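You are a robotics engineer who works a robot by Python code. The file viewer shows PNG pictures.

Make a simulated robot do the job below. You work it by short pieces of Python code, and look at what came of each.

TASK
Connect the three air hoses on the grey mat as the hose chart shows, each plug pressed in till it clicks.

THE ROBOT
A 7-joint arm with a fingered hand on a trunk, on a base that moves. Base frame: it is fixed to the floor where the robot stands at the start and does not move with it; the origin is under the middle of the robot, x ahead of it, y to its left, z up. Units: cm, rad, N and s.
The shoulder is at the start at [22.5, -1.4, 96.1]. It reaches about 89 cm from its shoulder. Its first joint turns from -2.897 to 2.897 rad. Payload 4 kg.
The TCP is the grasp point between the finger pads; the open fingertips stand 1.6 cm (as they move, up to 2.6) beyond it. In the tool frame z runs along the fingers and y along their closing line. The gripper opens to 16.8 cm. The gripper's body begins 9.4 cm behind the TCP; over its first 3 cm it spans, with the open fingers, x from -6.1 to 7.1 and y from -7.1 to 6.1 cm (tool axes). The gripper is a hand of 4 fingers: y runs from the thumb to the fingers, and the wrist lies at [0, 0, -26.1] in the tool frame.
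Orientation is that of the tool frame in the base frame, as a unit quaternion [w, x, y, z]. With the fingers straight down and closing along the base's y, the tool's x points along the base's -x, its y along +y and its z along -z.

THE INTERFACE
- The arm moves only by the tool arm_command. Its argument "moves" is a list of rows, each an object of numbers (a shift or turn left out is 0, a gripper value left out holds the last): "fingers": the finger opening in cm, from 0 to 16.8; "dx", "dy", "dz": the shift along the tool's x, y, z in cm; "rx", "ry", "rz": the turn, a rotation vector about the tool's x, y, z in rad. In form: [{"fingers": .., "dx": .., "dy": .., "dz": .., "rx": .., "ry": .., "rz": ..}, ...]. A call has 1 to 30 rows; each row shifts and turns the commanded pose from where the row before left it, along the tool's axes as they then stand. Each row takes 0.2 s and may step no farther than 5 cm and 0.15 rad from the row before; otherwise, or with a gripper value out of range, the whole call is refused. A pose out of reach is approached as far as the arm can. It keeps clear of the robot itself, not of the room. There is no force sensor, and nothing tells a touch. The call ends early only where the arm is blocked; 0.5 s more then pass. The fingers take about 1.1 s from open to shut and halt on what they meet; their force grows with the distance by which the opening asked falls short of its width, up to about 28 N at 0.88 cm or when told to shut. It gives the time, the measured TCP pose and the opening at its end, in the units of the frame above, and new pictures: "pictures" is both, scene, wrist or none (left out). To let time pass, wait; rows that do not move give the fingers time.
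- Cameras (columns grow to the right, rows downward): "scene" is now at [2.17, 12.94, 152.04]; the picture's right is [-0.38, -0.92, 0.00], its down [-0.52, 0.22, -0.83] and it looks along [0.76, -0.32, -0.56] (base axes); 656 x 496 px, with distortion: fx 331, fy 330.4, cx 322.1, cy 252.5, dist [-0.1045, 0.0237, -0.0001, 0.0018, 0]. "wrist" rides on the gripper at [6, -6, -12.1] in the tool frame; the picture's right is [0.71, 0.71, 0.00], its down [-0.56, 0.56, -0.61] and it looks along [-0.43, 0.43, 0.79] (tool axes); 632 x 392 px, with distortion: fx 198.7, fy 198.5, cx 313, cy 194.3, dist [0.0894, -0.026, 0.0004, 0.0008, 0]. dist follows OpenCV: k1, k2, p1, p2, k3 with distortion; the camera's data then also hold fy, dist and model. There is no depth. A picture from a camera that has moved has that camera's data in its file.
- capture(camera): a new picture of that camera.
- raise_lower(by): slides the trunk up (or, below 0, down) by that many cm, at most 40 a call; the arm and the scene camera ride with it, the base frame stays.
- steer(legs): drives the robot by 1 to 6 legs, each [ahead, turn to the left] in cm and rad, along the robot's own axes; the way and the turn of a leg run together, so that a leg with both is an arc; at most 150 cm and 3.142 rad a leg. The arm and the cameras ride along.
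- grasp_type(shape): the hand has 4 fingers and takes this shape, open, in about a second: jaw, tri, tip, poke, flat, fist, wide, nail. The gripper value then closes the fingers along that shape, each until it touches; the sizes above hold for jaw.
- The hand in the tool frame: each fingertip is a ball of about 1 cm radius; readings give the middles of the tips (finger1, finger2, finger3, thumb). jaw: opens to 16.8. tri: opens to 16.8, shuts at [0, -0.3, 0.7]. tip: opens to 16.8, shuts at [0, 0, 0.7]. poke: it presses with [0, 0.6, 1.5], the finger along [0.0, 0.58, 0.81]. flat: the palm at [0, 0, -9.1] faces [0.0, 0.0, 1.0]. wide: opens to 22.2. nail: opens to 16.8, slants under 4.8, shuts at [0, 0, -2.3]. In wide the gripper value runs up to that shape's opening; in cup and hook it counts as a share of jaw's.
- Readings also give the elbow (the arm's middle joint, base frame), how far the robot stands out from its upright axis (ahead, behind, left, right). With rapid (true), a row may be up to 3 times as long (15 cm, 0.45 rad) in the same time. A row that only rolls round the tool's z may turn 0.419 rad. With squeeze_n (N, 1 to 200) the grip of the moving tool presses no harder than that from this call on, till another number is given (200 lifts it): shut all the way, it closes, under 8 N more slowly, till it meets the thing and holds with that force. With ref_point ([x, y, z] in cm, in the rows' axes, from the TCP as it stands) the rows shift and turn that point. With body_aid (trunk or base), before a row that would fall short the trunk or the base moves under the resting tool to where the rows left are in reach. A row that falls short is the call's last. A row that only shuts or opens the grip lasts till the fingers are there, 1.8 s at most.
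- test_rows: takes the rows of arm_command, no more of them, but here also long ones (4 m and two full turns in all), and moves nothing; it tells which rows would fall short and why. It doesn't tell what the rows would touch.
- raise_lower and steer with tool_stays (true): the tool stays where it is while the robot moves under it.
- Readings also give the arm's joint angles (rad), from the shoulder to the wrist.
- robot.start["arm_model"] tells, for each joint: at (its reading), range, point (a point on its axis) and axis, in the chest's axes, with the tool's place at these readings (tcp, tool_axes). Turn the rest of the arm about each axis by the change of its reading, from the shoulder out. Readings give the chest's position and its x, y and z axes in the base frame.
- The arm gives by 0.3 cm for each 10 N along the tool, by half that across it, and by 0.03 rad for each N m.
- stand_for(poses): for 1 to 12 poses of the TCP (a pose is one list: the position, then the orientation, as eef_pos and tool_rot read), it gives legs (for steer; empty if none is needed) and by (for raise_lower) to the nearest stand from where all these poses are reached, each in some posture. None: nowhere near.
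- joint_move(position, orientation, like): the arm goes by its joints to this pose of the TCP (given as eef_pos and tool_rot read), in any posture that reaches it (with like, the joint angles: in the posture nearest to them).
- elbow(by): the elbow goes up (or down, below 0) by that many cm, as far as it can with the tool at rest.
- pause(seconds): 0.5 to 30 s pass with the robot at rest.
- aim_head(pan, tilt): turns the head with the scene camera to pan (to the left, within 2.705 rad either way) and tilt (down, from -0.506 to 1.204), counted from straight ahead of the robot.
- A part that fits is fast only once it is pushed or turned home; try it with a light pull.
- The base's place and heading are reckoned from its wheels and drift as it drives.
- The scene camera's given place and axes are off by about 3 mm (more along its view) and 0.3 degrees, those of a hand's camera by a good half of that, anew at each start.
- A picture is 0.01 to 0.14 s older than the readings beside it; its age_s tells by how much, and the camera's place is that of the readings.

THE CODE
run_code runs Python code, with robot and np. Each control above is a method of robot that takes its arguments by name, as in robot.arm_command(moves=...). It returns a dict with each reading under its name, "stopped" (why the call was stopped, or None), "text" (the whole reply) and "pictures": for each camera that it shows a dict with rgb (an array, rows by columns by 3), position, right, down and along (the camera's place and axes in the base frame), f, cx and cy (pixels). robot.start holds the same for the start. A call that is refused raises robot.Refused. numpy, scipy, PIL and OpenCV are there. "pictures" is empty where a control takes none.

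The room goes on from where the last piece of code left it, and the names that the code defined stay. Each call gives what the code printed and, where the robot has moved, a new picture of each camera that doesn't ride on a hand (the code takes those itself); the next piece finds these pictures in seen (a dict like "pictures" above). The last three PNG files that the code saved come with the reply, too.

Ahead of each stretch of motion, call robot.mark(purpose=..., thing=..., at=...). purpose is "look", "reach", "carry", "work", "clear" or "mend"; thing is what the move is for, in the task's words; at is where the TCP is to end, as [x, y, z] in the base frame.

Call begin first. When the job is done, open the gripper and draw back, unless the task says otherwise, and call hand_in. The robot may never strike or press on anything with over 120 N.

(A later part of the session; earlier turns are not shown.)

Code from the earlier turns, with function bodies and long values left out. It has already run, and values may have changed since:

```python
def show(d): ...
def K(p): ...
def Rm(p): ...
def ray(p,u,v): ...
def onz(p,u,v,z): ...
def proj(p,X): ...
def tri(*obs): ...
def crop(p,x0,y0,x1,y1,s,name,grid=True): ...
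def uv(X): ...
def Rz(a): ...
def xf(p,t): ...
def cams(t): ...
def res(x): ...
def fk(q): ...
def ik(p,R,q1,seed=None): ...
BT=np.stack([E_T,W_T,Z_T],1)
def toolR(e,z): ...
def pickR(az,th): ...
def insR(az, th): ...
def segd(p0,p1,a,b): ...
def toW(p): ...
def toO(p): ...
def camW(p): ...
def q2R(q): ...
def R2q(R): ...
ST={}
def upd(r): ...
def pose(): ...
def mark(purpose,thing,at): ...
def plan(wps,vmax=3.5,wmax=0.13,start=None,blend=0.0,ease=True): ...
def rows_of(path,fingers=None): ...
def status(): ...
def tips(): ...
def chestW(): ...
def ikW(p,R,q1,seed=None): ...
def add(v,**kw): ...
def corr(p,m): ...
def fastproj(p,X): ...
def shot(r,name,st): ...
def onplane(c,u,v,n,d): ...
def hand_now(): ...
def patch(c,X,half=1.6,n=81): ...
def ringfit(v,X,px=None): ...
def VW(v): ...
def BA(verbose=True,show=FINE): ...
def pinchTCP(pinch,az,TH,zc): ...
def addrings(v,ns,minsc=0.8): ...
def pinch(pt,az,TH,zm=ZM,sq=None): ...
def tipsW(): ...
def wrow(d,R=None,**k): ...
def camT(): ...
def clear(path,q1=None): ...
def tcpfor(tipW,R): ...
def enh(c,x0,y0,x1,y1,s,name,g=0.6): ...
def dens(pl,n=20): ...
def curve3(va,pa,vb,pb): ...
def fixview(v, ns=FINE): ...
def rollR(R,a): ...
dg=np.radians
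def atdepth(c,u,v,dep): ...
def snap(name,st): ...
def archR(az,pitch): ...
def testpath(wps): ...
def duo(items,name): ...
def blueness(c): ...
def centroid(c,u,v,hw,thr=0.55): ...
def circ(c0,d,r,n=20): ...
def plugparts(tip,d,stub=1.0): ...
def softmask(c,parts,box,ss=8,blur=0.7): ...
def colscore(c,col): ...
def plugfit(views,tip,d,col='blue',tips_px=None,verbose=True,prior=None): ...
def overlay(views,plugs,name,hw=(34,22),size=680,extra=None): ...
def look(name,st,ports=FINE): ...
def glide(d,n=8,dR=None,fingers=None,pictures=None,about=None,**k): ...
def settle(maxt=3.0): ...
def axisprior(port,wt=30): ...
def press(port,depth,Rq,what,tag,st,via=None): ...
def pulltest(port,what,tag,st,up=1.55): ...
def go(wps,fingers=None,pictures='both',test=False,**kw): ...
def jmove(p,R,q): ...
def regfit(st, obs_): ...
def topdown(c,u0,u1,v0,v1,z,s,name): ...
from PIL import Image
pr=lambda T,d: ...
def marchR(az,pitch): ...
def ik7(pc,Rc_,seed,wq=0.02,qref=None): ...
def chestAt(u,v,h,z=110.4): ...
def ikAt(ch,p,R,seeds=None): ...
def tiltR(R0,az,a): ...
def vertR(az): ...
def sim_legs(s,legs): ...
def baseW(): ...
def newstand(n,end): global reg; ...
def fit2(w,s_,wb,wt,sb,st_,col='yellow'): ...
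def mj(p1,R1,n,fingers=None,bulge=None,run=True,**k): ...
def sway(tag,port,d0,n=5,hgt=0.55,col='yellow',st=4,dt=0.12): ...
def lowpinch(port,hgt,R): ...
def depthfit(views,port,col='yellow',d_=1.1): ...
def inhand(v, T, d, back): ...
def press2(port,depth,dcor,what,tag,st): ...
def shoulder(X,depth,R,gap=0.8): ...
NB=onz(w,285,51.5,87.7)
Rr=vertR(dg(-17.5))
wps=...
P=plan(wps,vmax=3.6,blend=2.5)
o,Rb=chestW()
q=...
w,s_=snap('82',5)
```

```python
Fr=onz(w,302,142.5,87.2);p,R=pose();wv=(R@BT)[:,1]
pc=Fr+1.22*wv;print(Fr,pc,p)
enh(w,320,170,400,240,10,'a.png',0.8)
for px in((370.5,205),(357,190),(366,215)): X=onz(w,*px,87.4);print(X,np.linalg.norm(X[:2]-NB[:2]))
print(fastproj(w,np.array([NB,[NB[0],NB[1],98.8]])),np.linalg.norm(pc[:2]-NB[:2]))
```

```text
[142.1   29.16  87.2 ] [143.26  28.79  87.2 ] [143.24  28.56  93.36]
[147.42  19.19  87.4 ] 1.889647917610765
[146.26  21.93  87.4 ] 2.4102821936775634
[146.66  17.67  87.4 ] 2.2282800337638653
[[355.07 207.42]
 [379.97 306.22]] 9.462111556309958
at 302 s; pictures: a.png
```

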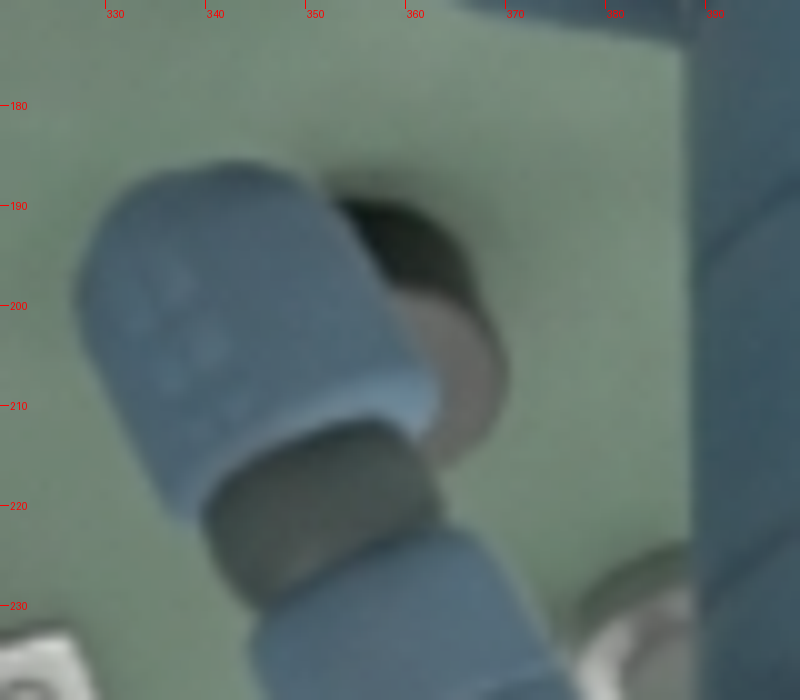

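```python
p0=pose()[0];dd=np.r_[pc[:2]-p0[:2],0];H=p0[2]-87.72
rows=[wrow(dd*a-[0,0,H*b],fingers=4.0) for a,b in((.4,.12),(.4,.25),(.2,.27),(0,.2),(0,.1),(0,.06))]
upd(robot.arm_command(moves=rows,squeeze_n=15));status();print(tips());print(tipsW())
w,s_=snap('83',5)
enh(w,250,130,400,250,7,'a.png',0.8)
```

```text
t 303.4 tcp [143.15  28.71  87.98] z [-0.  0. -1.] e [0.3  0.95 0.  ] w 4.05 q [-0.284, 0.553, 1.079, 0.803, -0.007, 1.253, 2.398] stop None
[[ 2.07  2.09  0.67]
 [-2.02  2.04  0.56]
 [-2.04 -2.08  0.6 ]
 [ 2.04 -2.01  0.6 ]]
[[145.77  30.06  87.32]
 [144.49  26.17  87.41]
 [140.56  27.39  87.37]
 [141.85  31.26  87.39]]
at 303 s; pictures: scene, a.png
```

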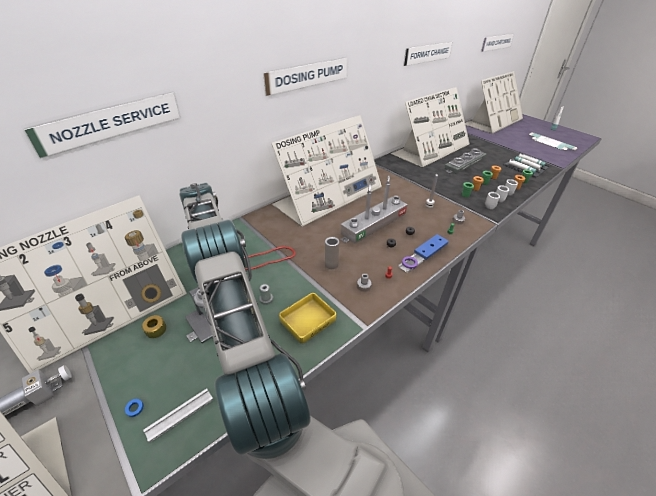

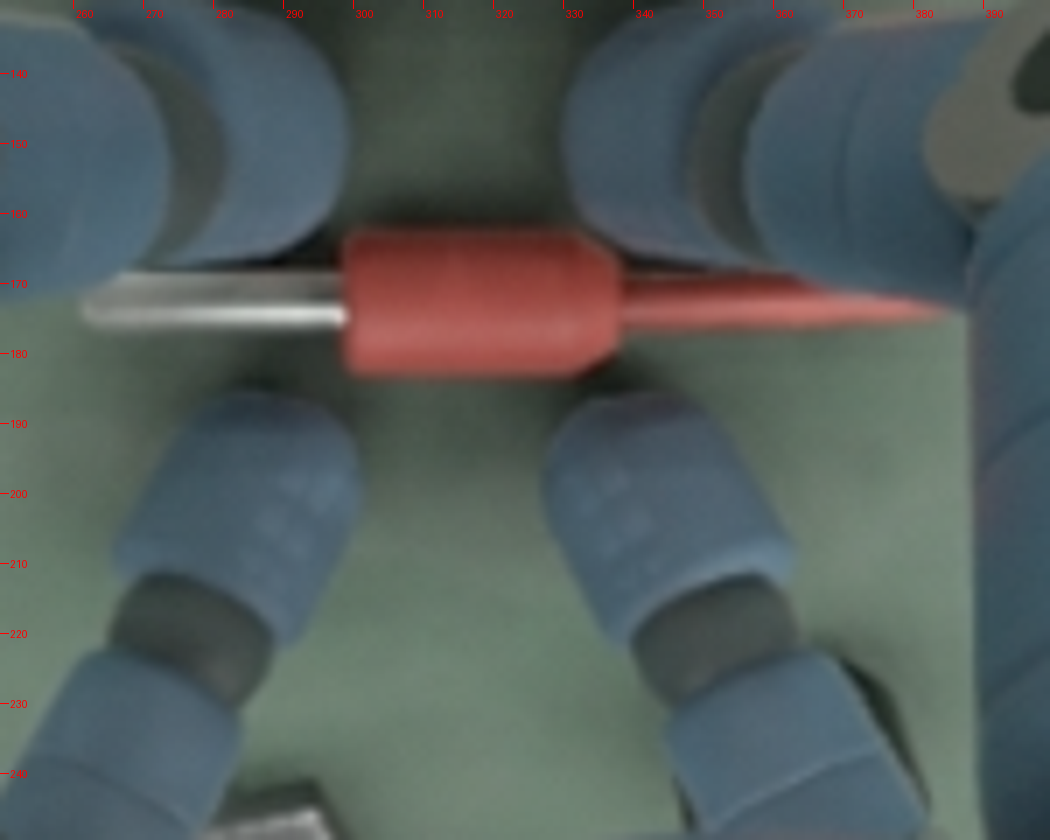

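```python
upd(robot.arm_command(moves=[{'fingers':0}],squeeze_n=15));status();print(tips())
p0=pose()[0]
mark('carry','red hose',p0+[1,0,4])
rows=[wrow(d) for d in([0,0,0.8],[0.1,0.05,1.4],[0.4,0.15,1.4],[0.4,0.1,0.7])]
upd(robot.arm_command(moves=rows));status();print(tips())
w,s_=snap('84',5)
enh(w,250,130,400,250,7,'a.png',0.8)
pt=np.array([154.2,-0.7,89.7]);Rt=tiltR(vertR(dg(66)),dg(246),dg(-5))
print(Rt[:,2],(Rt@BT)[:,1])
wps=[([147,29,96],vertR(dg(-15))),([154,26.5,101],vertR(dg(2))),([159.5,17,101],vertR(dg(38))),([157,5,96],vertR(dg(62))),(pt+[0,0,2.5],Rt),(pt,Rt)]
P=plan(wps,vmax=4.2,blend=1.5);print(len(P))
q=np.array(ST['joint angles']);o,Rb=chestW()
for p,R_ in P:
    q,e,m=ik7(Rb.T@(p-o),Rb.T@R_,q);print(p,q.round(2),round(e,2),round(m,2),'needle',round(np.linalg.norm(p[:2]-NB[:2]),1),'tube',round(np.linalg.norm(p[:2]-[172.7,11.1]),1))
print(robot.test_rows(moves=rows_of(P))['text'][:300])
```

```text
t 304.5 tcp [143.29  28.81  88.13] z [-0.    0.01 -1.  ] e [0.3  0.95 0.01] w 2.0 q [-0.284, 0.553, 1.079, 0.803, -0.009, 1.251, 2.398] stop None
[[ 1.48  1.47  0.71]
 [-1.58  1.61  0.68]
 [-1.55 -1.56  0.64]
 [ 1.34 -1.3   0.71]]
t 305.7 tcp [144.07  29.14  92.16] z [-0.    0.01 -1.  ] e [0.3  0.95 0.  ] w 2.32 q [-0.222, 0.49, 1.04, 0.733, -0.017, 1.365, 2.409] stop None
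[[ 1.31  1.31  0.64]
 [-1.4   1.39  0.62]
 [-1.41 -1.4   0.59]
 [ 1.24 -1.24  0.58]]
[ 0.04  0.08 -1.  ] [0.41 0.91 0.09]
17
[144.07  29.14  92.16] [-0.22  0.49  1.04  0.73 -0.02  1.36  2.41] 0.0 0.59 needle 9.6 tube 33.8
[145.16  29.09  93.58] [-0.19  0.46  1.03  0.7  -0.01  1.41  2.38] 0.0 0.6 needle 9.5 tube 32.9
[147.41  28.61  95.83] [-0.13  0.43  1.01  0.65 -0.01  1.47  2.28] 0.0 0.53 needle 9.2 tube 30.8
[150.14  27.79  98.13] [-0.06  0.4   0.99  0.61 -0.    1.53  2.14] 0.0 0.47 needle 9.4 tube 28.1
[152.53  26.59  99.72] [-0.05  0.44  0.97  0.6  -0.08  1.57  2.05] 0.0 0.43 needle 9.8 tube 25.4
[154.43  25.09 100.65] [-0.05  0.51  0.93  0.64 -0.17  1.57  1.96] 0.0 0.44 needle 10.4 tube 23.0
[155.81  23.37 101.  ] [-0.12  0.65  0.92  0.65 -0.28  1.57  1.87] 0.0 0.44 needle 10.9 tube 20.9
[156.89  21.5  101.  ] [-0.2   0.8   0.91  0.66 -0.39  1.57  1.79] 0.0 0.44 needle 11.5 tube 18.9
[157.94  19.61 100.97] [-0.26  0.93  0.92  0.65 -0.51  1.57  1.71] 0.0 0.44 needle 12.4 tube 17.0
[158.58  17.35 100.62] [-0.36  1.09  0.93  0.64 -0.63  1.57  1.64] 0.0 0.44 needle 13.2 tube 15.4
[158.71  14.6   99.85] [-0.48  1.29  0.96  0.61 -0.76  1.57  1.58] 0.0 0.44 needle 14.1 tube 14.4
[158.33  11.41  98.67] [-0.64  1.51  1.01  0.56 -0.91  1.57  1.53] 0.0 0.44 needle 15.2 tube 14.4
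[157.5    7.93  97.13] [-0.82  1.75  1.08  0.49 -1.05  1.57  1.51] 0.0 0.41 needle 16.7 tube 15.5
[156.44   4.6   95.42] [-1.03  1.99  1.16  0.39 -1.17  1.56  1.5 ] 0.0 0.3 needle 18.5 tube 17.5
[155.36   1.69  93.37] [-1.27  2.23  1.26  0.28 -1.22  1.54  1.49] 0.01 0.12 needle 20.4 tube 19.7
[154.28  -0.54  91.39] [-1.37  2.36  1.36  0.15 -1.47  1.53  1.69] 0.08 0.0 needle 22.0 tube 21.8
[154.2  -0.7  89.7] [-1.37  2.36  1.42  0.09 -1.47  1.53  1.69] 0.32 0.0 needle 22.1 tube 21.9
every row is in reach
fingertips at the last pose, as now bent (base frame): [[115.0, -76.6, 89.3], [116.8, -78.6, 89.3], [114.6, -80.4, 89.1], [113.0, -78.3, 89.1]]
at 306 s; pictures: scene, a.png
```

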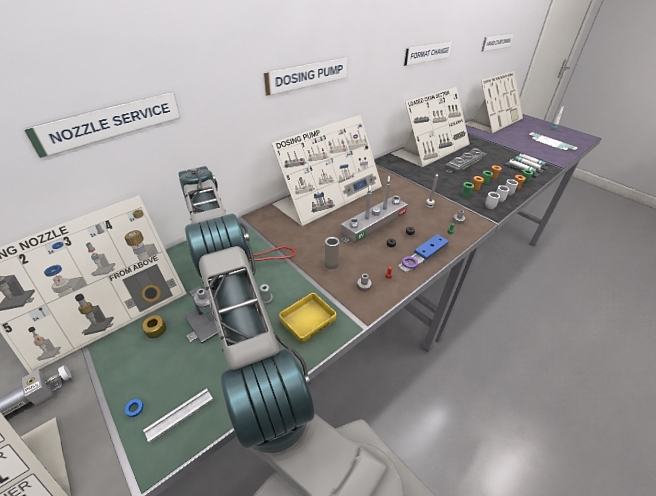

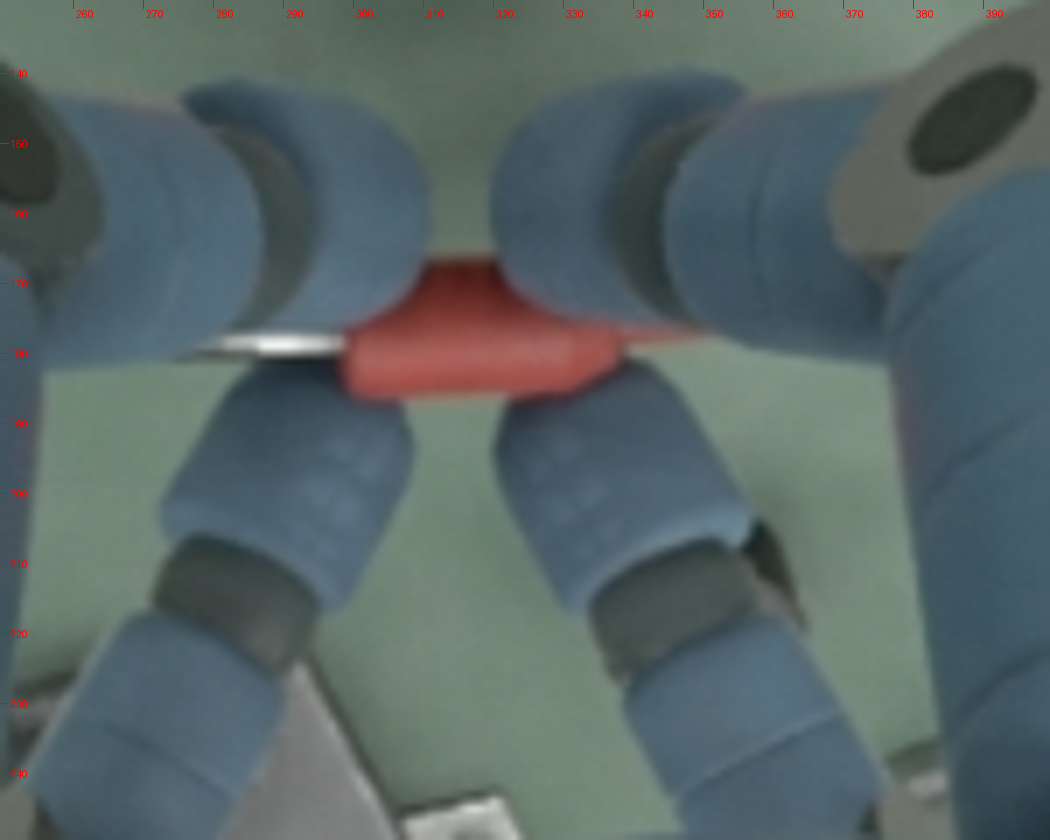

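```python
wps=[([147.5,29.5,95],tiltR(vertR(dg(-15)),dg(75),dg(6))),([154.5,26.8,98.5],tiltR(vertR(dg(2)),dg(70),dg(13))),([159.5,17,99],tiltR(vertR(dg(38)),dg(60),dg(10))),([157,5,95],tiltR(vertR(dg(62)),dg(60),dg(6))),(pt+[0,0,2.5],Rt),(pt,Rt)]
P=plan(wps,vmax=4.2,blend=1.5);print(len(P))
q=np.array(ST['joint angles']);o,Rb=chestW()
for p,R_ in P:
    q,e,m=ik7(Rb.T@(p-o),Rb.T@R_,q);print(p,q.round(2),round(e,2),round(m,2),'needle',round(np.linalg.norm(p[:2]-NB[:2]),1),'tube',round(np.linalg.norm(p[:2]-[172.7,11.1]),1))
print(robot.test_rows(moves=rows_of(P))['text'][:300]);print((Rt@BT).T)
```

```text
17
[144.07  29.14  92.16] [-0.22  0.49  1.04  0.73 -0.02  1.36  2.41] 0.0 0.59 needle 9.6 tube 33.8
[145.46  29.29  93.31] [-0.24  0.54  1.    0.77 -0.01  1.33  2.36] 0.0 0.64 needle 9.7 tube 32.8
[147.9   28.93  94.92] [-0.27  0.62  0.94  0.83 -0.01  1.27  2.23] 0.0 0.74 needle 9.6 tube 30.5
[150.65  28.19  96.53] [-0.29  0.7   0.87  0.9  -0.03  1.21  2.09] 0.0 0.79 needle 10.0 tube 27.9
[152.96  27.    97.63] [-0.31  0.78  0.82  0.96 -0.05  1.17  1.95] 0.0 0.84 needle 10.4 tube 25.3
[154.74  25.49  98.31] [-0.33  0.85  0.77  1.02 -0.08  1.14  1.8 ] 0.0 0.86 needle 10.9 tube 23.0
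[156.06  23.75  98.66] [-0.34  0.91  0.74  1.07 -0.09  1.13  1.64] 0.0 0.88 needle 11.3 tube 20.9
[157.03  21.83  98.75] [-0.35  0.96  0.7   1.12 -0.09  1.12  1.48] 0.0 0.88 needle 11.7 tube 19.0
[158.    19.91  98.84] [-0.37  1.01  0.67  1.17 -0.08  1.12  1.32] 0.0 0.89 needle 12.4 tube 17.1
[158.62  17.66  98.67] [-0.39  1.07  0.63  1.23 -0.08  1.1   1.15] 0.0 0.91 needle 13.2 tube 15.5
[158.75  14.96  98.15] [-0.43  1.15  0.59  1.32 -0.08  1.07  0.98] 0.0 0.94 needle 14.0 tube 14.5
[158.4   11.8   97.26] [-0.47  1.24  0.54  1.44 -0.07  1.03  0.81] 0.0 0.98 needle 15.0 tube 14.3
[157.61   8.34  96.06] [-0.52  1.33  0.49  1.56 -0.07  0.98  0.64] 0.0 1.01 needle 16.5 tube 15.3
[156.55   4.91  94.73] [-0.57  1.43  0.44  1.68 -0.07  0.92  0.5 ] 0.0 0.88 needle 18.3 tube 17.3
[155.44   1.87  93.04] [-0.62  1.51  0.41  1.79 -0.06  0.85  0.39] 0.0 0.77 needle 20.3 tube 19.6
[154.29  -0.52  91.37] [-0.65  1.58  0.39  1.89 -0.06  0.79  0.32] 0.0 0.68 needle 21.9 tube 21.8
[154.2  -0.7  89.7] [-0.66  1.59  0.42  1.91 -0.06  0.74  0.31] 0.0 0.66 needle 22.1 tube 21.9
every row is in reach
fingertips at the last pose, as now bent (base frame): [[115.0, -76.6, 89.3], [116.8, -78.6, 89.3], [114.6, -80.4, 89.1], [113.0, -78.3, 89.1]]
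[[-0.91  0.41  0.  ]
 [ 0.41  0.91  0.09]
 [ 0.04  0.08 -1.  ]]
at 306 s; pictures: scene
```

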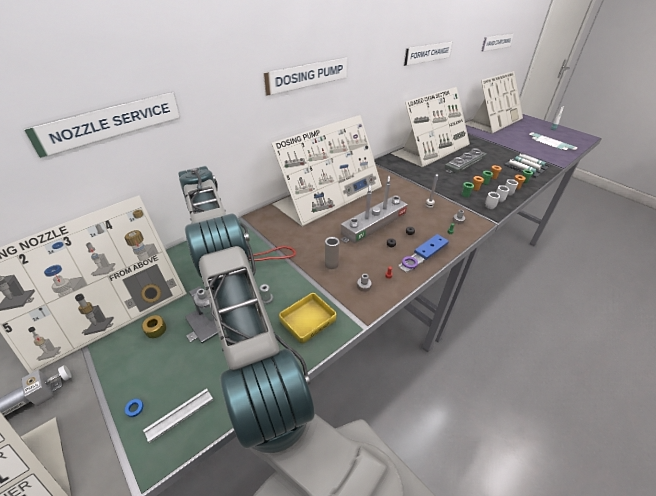

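```python
rowsR=rows_of(P)
mark('carry','red hose',pt)
upd(robot.arm_command(moves=rowsR[:11]));status();print(tips())
w,s_=snap('85',5)
Image.fromarray(w['rgb']).resize((1264,784),Image.LANCZOS).save('b.png')
enh(s_,160,180,380,360,5,'c.png',0.9)
```

```text
t 308.4 tcp [158.52  11.9   97.31] z [ 0.07  0.13 -0.99] e [-0.75  0.66  0.03] w 2.4 q [-0.497, 1.265, 0.555, 1.412, -0.068, 1.03, 0.801] stop None
[[ 1.31  1.31  0.64]
 [-1.41  1.44  0.48]
 [-1.34 -1.43  0.44]
 [ 1.27 -1.17  0.52]]
at 308 s; pictures: scene, b.png, c.png
```

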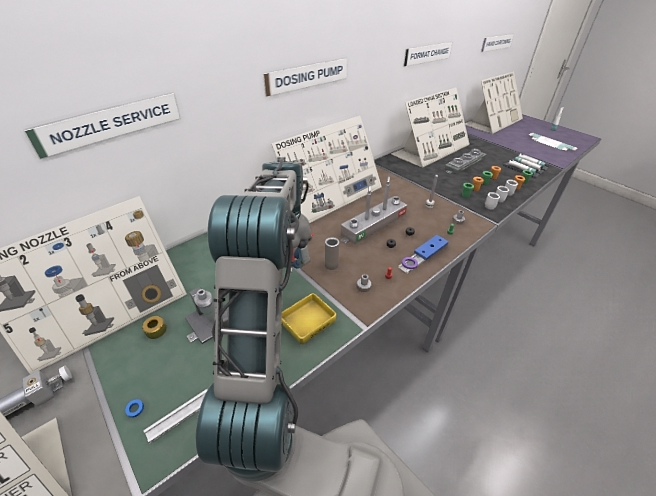

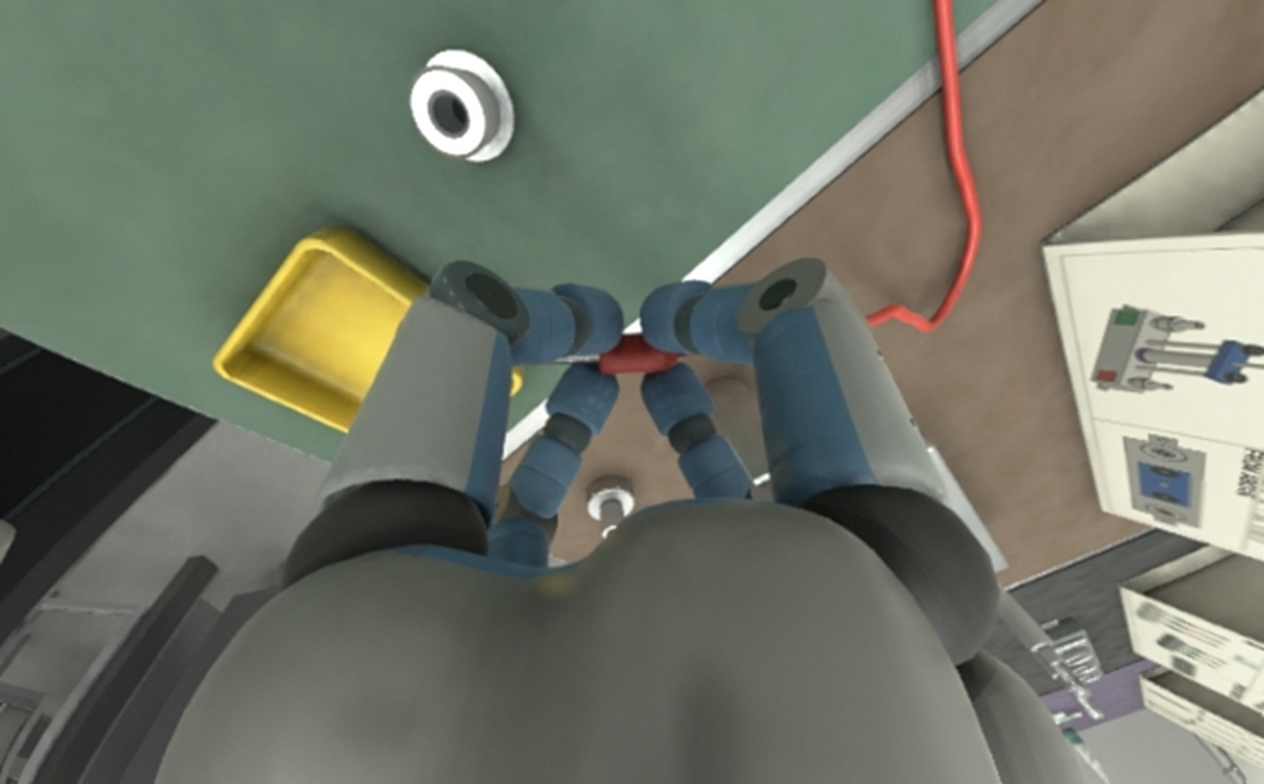

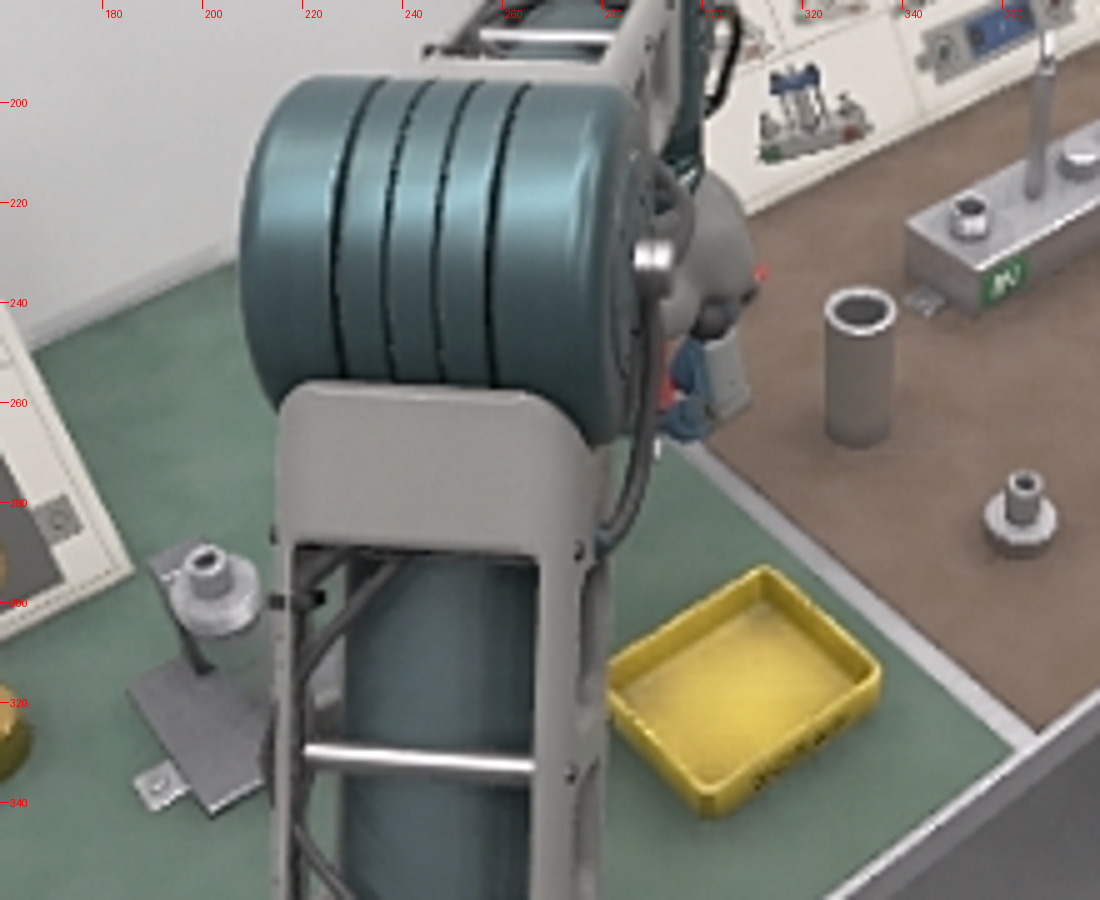

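```python
upd(robot.arm_command(moves=rowsR[11:]));status();print(tips())
w,s_=snap('86',5)
Image.fromarray(w['rgb']).resize((1264,784),Image.LANCZOS).save('b.png')
enh(s_,160,180,380,360,5,'c.png',0.9)
```

```text
t 309.9 tcp [154.26  -0.47  89.88] z [ 0.04  0.07 -1.  ] e [-0.91  0.41 -0.  ] w 2.37 q [-0.663, 1.588, 0.431, 1.894, -0.051, 0.744, 0.311] stop None
[[ 1.31  1.31  0.64]
 [-1.41  1.44  0.48]
 [-1.44 -1.36  0.57]
 [ 1.31 -1.25  0.49]]
at 310 s; pictures: scene, b.png, c.png
```

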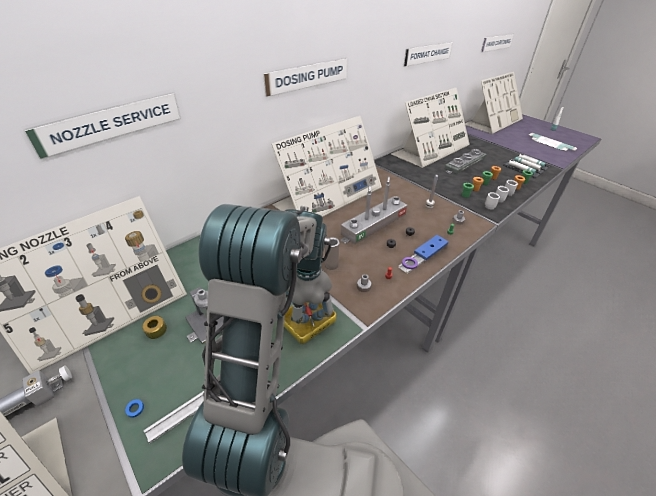

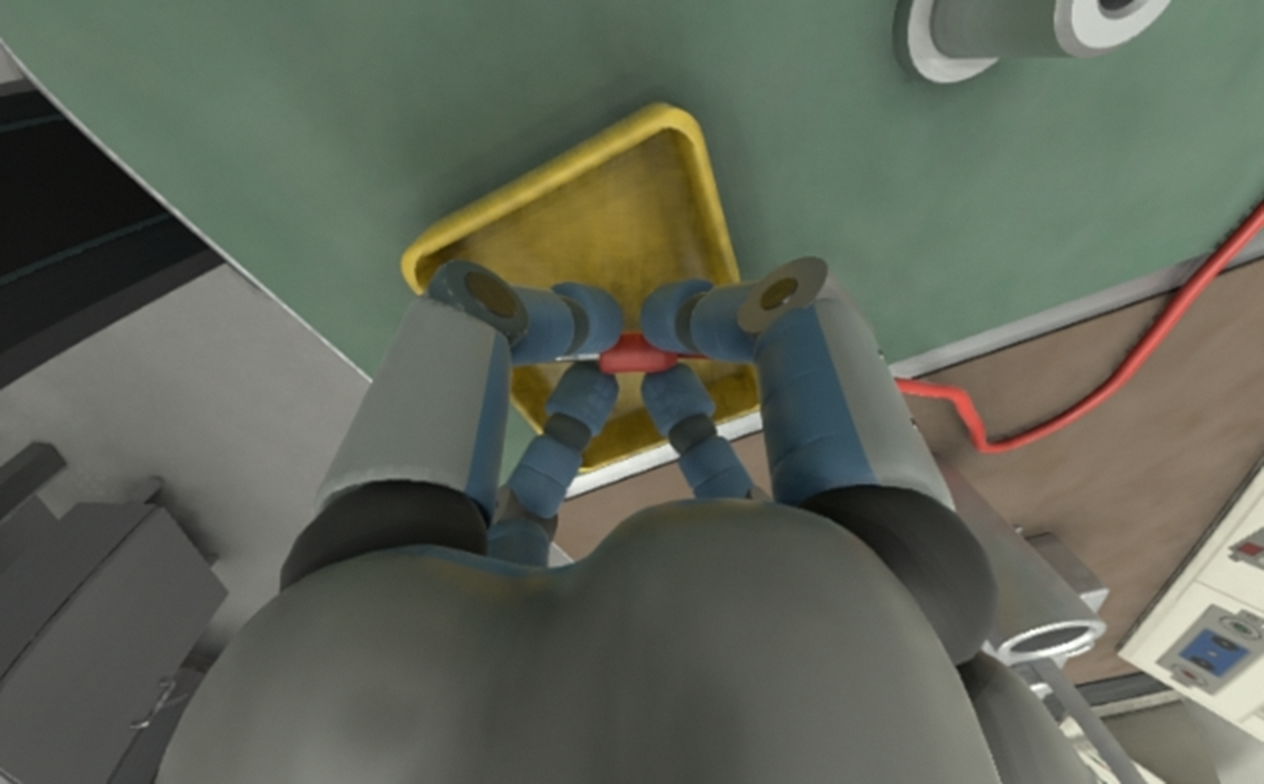

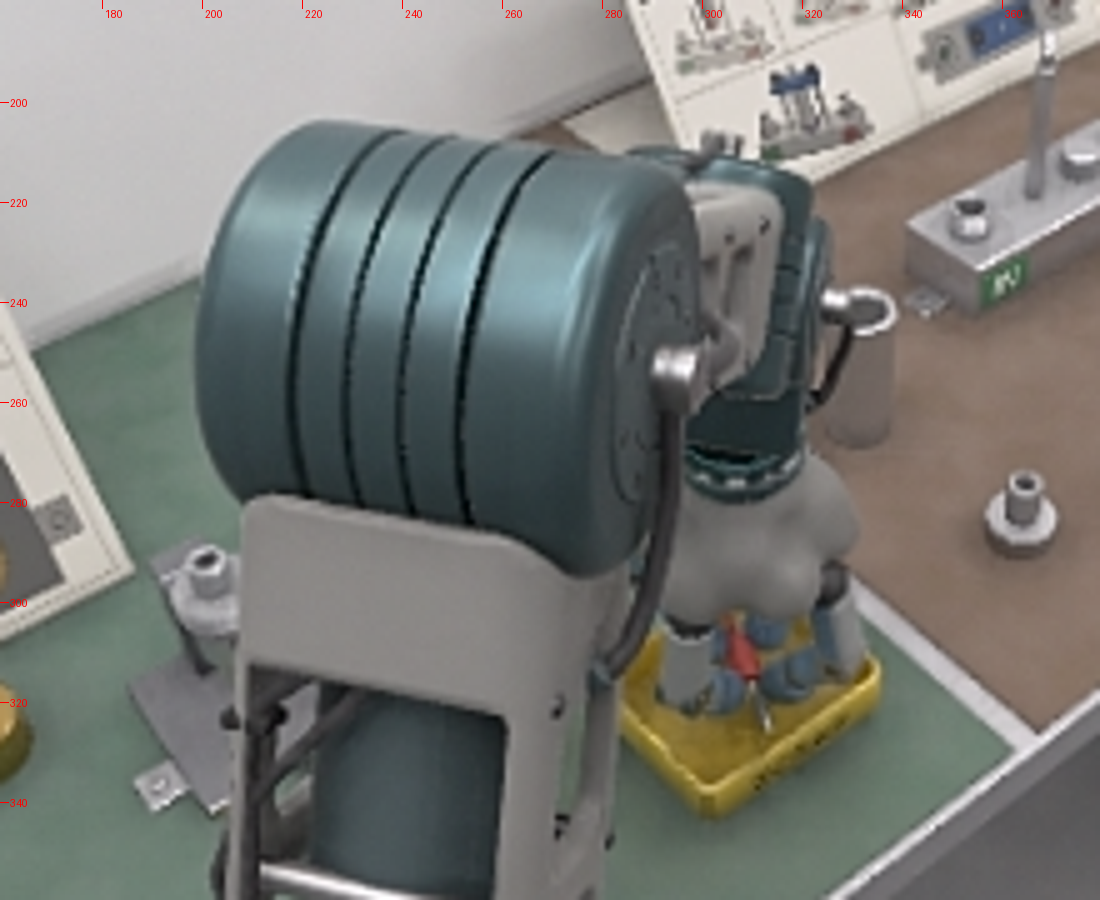

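```python
p0=pose()[0]
mark('reach','red hose',[158.5,8.5,89.4])
rows=[{'fingers':4.2}]+rows_of(plan([(p0+[0,0,4.2],Rt),([158.3,8,95.5],vertR(dg(62)))],vmax=2.5,blend=1.5),4.2)
for r_ in rows[-3:]: r_['fingers']=3.6
upd(robot.arm_command(moves=rows));status()
w,s_=snap('87',5)
Image.fromarray(w['rgb']).resize((1264,784),Image.LANCZOS).save('b.png')
enh(s_,160,180,380,360,5,'c.png',0.9)
enh(w,200,90,430,230,5,'a.png',0.8)
```

```text
t 312.6 tcp [158.29   7.79  95.4 ] z [-0.  0. -1.] e [-0.88  0.47  0.  ] w 3.6 q [-0.469, 1.265, 0.586, 1.424, -0.007, 1.133, 0.483] stop None
at 313 s; pictures: scene, b.png, c.png, a.png
```

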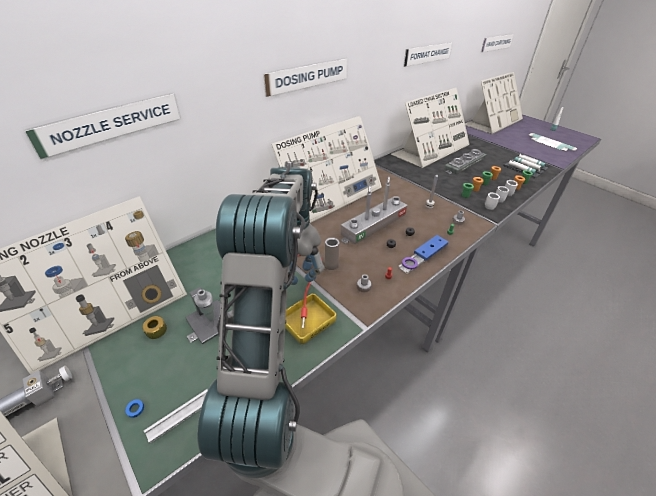

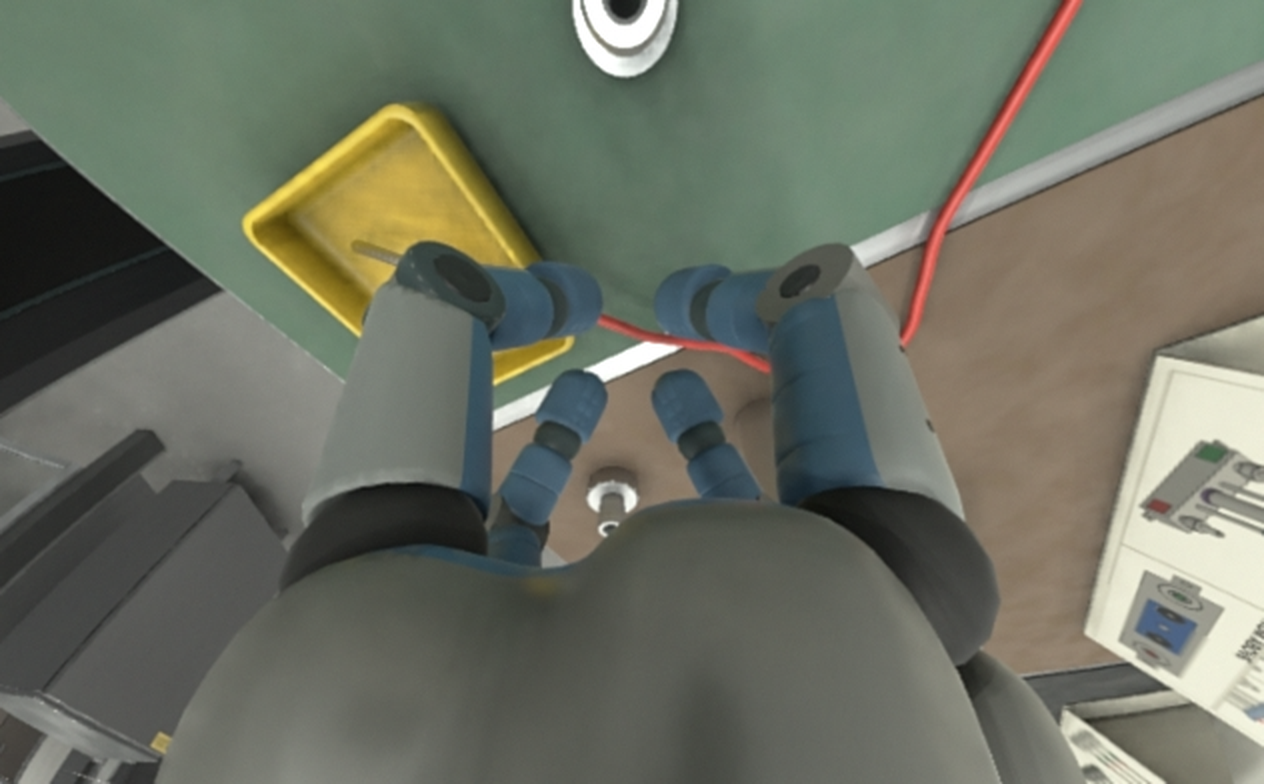

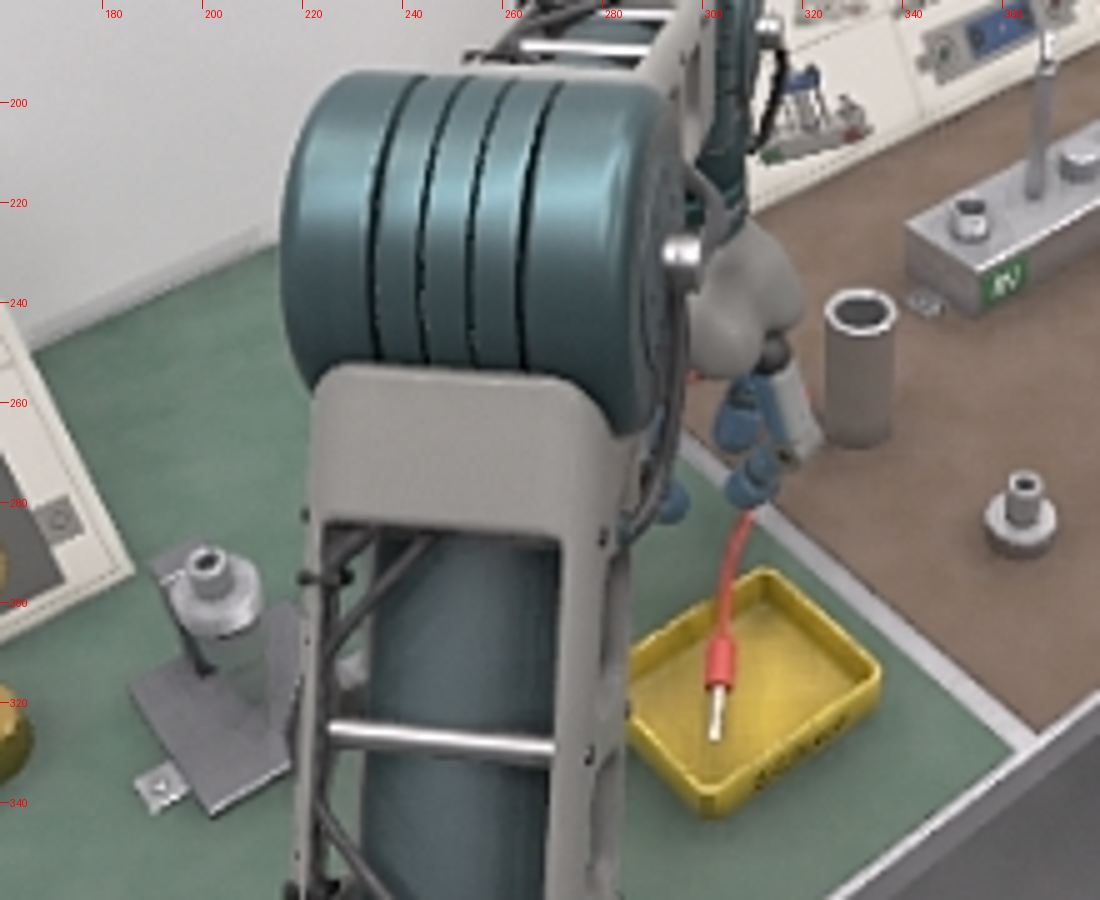

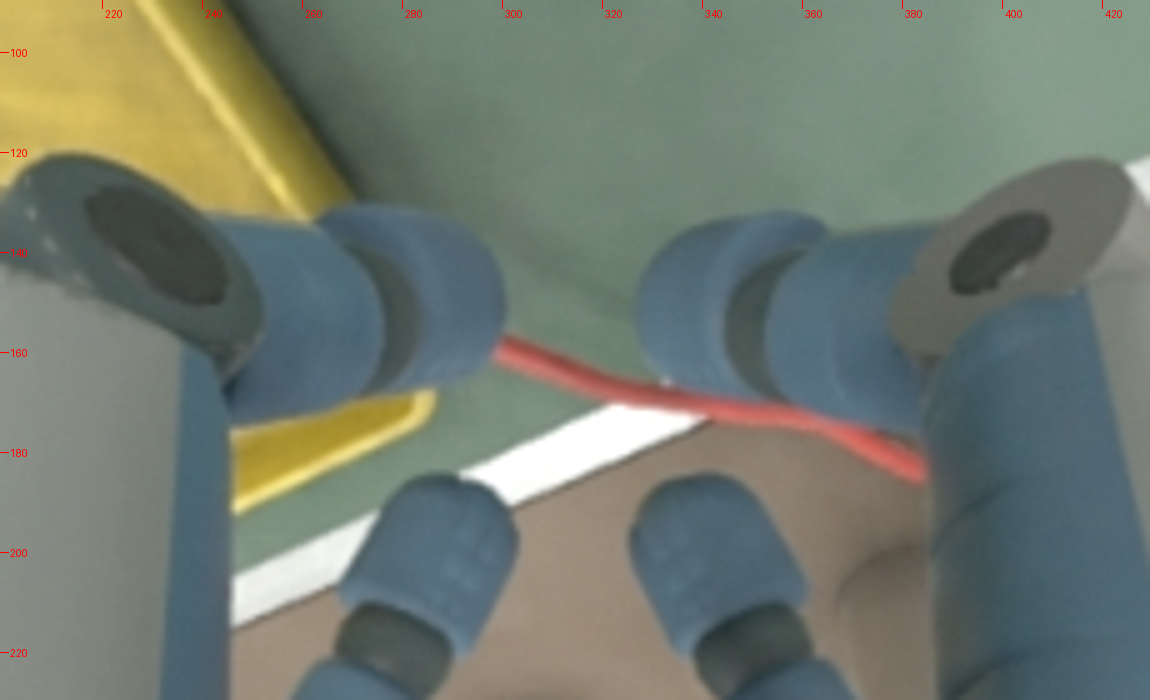

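```python
enh(s_,285,255,335,335,12,'a.png',0.9)
C=curve3('W87',[(299,158.5),(307,161.5),(315,164.7),(322,167.2),(330,168.8),(340,170.5),(350,172)],'S87',[(303.5,306),(304.1,300),(305.4,293),(307.3,287),(309.6,282),(313,276)])
print(tri((w,177.5,123.5),(s_,302.4,326.5)))
T,d=plugfit([s_],tri((w,177.5,123.5),(s_,302.4,327))[0],[-0.6,-0.75,-0.1],col='red')
for px in((384,183.5),(452,172),(463,130),(490,80),(537,0)): print(onz(w,*px,86.9))
```

```text
(299, 158.5) [158.79   5.68  89.25] 0.01 [306.35 290.  ]
(307, 161.5) [159.5    6.25  89.26] 0.02 [307.11 287.6 ]
(315, 164.7) [160.26   6.79  89.16] 0.0 [307.99 285.5 ]
(322, 167.2) [160.96   7.29  89.06] 0.03 [308.91 283.5 ]
(330, 168.8) [161.71   7.9   88.7 ] 0.01 [309.6 282. ]
(340, 170.5) [162.74   8.71  88.14] 0.04 [310.62 280.2 ]
(350, 172) [163.89   9.59  87.61] 0.02 [311.98 277.8 ]
(array([150.76,  -2.82,  88.46]), [0.03, 0.03])
tip [150.31  -3.91  88.81] dir [-0.52 -0.6  -0.6 ] lean 52.9
[167.94  12.66  86.9 ]
[170.03  20.05  86.9 ]
[165.07  21.46  86.9 ]
[161.26  23.7   86.9 ]
[157.05  26.65  86.9 ]
at 313 s; pictures: a.png
```

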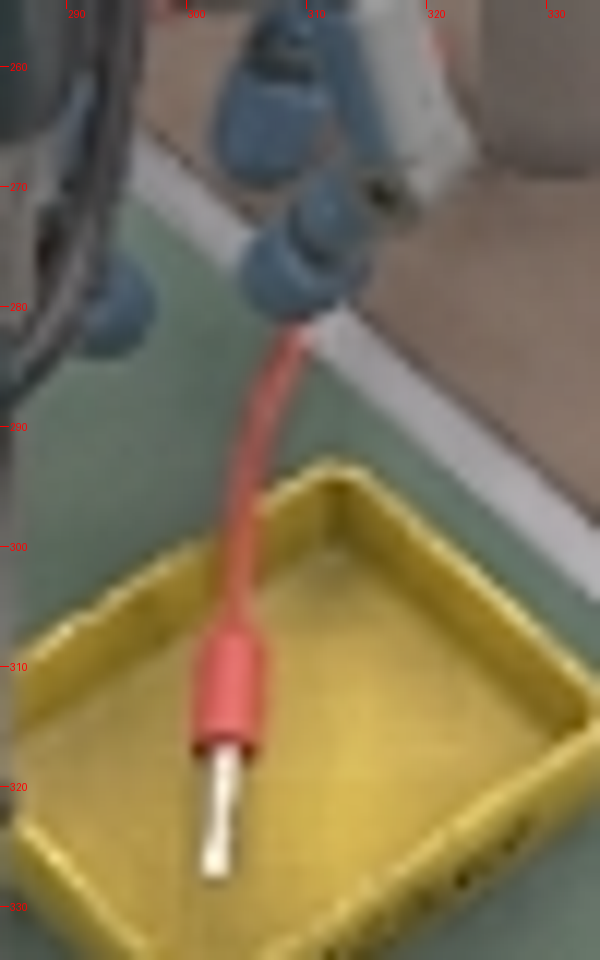

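```python
Rc=vertR(dg(38));pcg=np.array([161.3,7.55,88.9])
mark('reach','red hose',pcg)
r=go([(pcg+[0,0,3.2],Rc),(pcg,Rc)],fingers=3.4,vmax=2.0,blend=0.6)
w,s_=snap('88',5)
enh(w,230,110,400,240,6,'a.png',0.9)
enh(s_,270,230,350,335,8,'c.png',0.9)
```

```text
t 314.4 tcp [161.42   7.53  88.97] z [-0.  0. -1.] e [-0.62  0.79  0.  ] w 3.3 q [-0.419, 1.258, 0.735, 1.414, -0.005, 0.993, 0.855] stop None
at 314 s; pictures: scene, a.png, c.png
```

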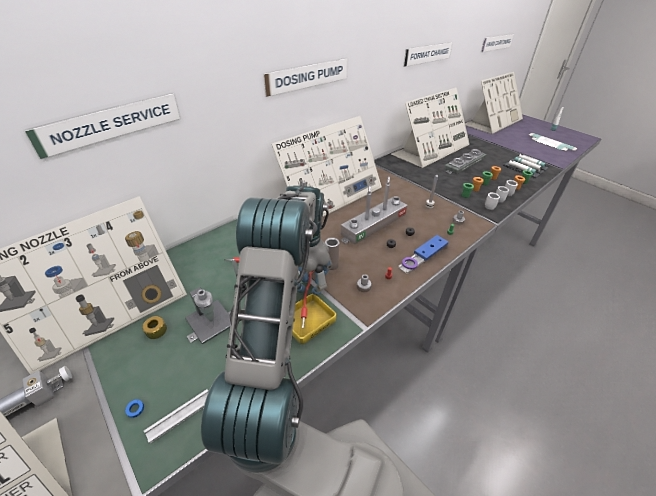

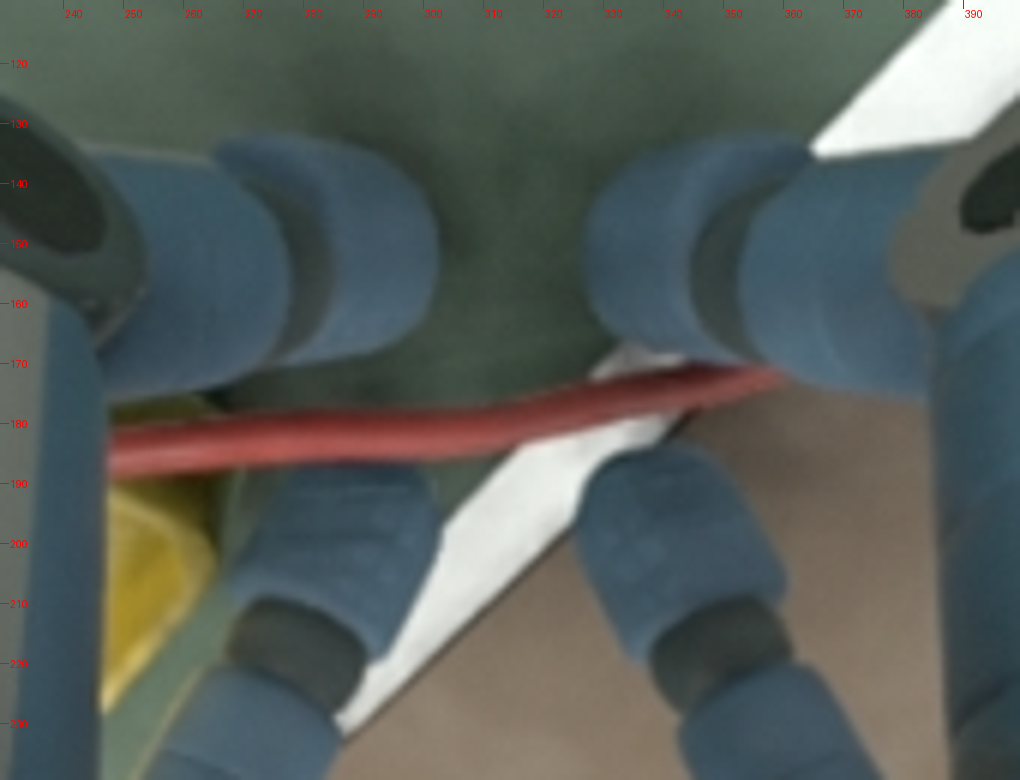

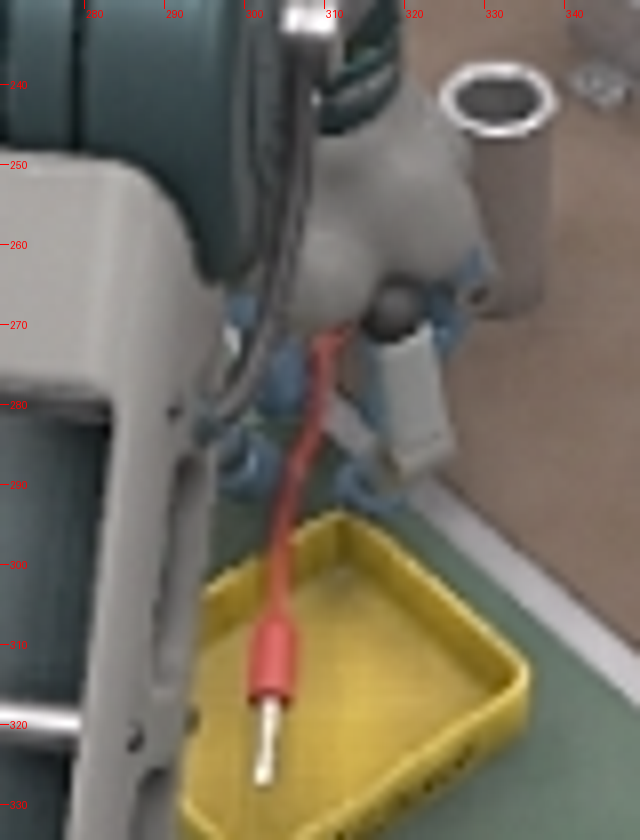

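```python
upd(robot.arm_command(moves=[wrow([0,0,-0.28]),{'fingers':0}],squeeze_n=8));status();print(tips())
w,s_=snap('89',5)
enh(w,230,110,400,240,6,'a.png',0.9)
print(onz(s_,234,260.5,87.25))
```

```text
t 316.3 tcp [161.32   7.52  88.66] z [ 0.  0. -1.] e [-0.62  0.79  0.  ] w 0.0 q [-0.419, 1.258, 0.74, 1.415, -0.005, 0.986, 0.853] stop None
[[ 0.93  0.96  1.  ]
 [-0.86  0.92  1.03]
 [-0.83 -0.88  1.19]
 [ 0.71 -0.69  0.99]]
[150.09  31.58  87.25]
at 316 s; pictures: scene, a.png
```

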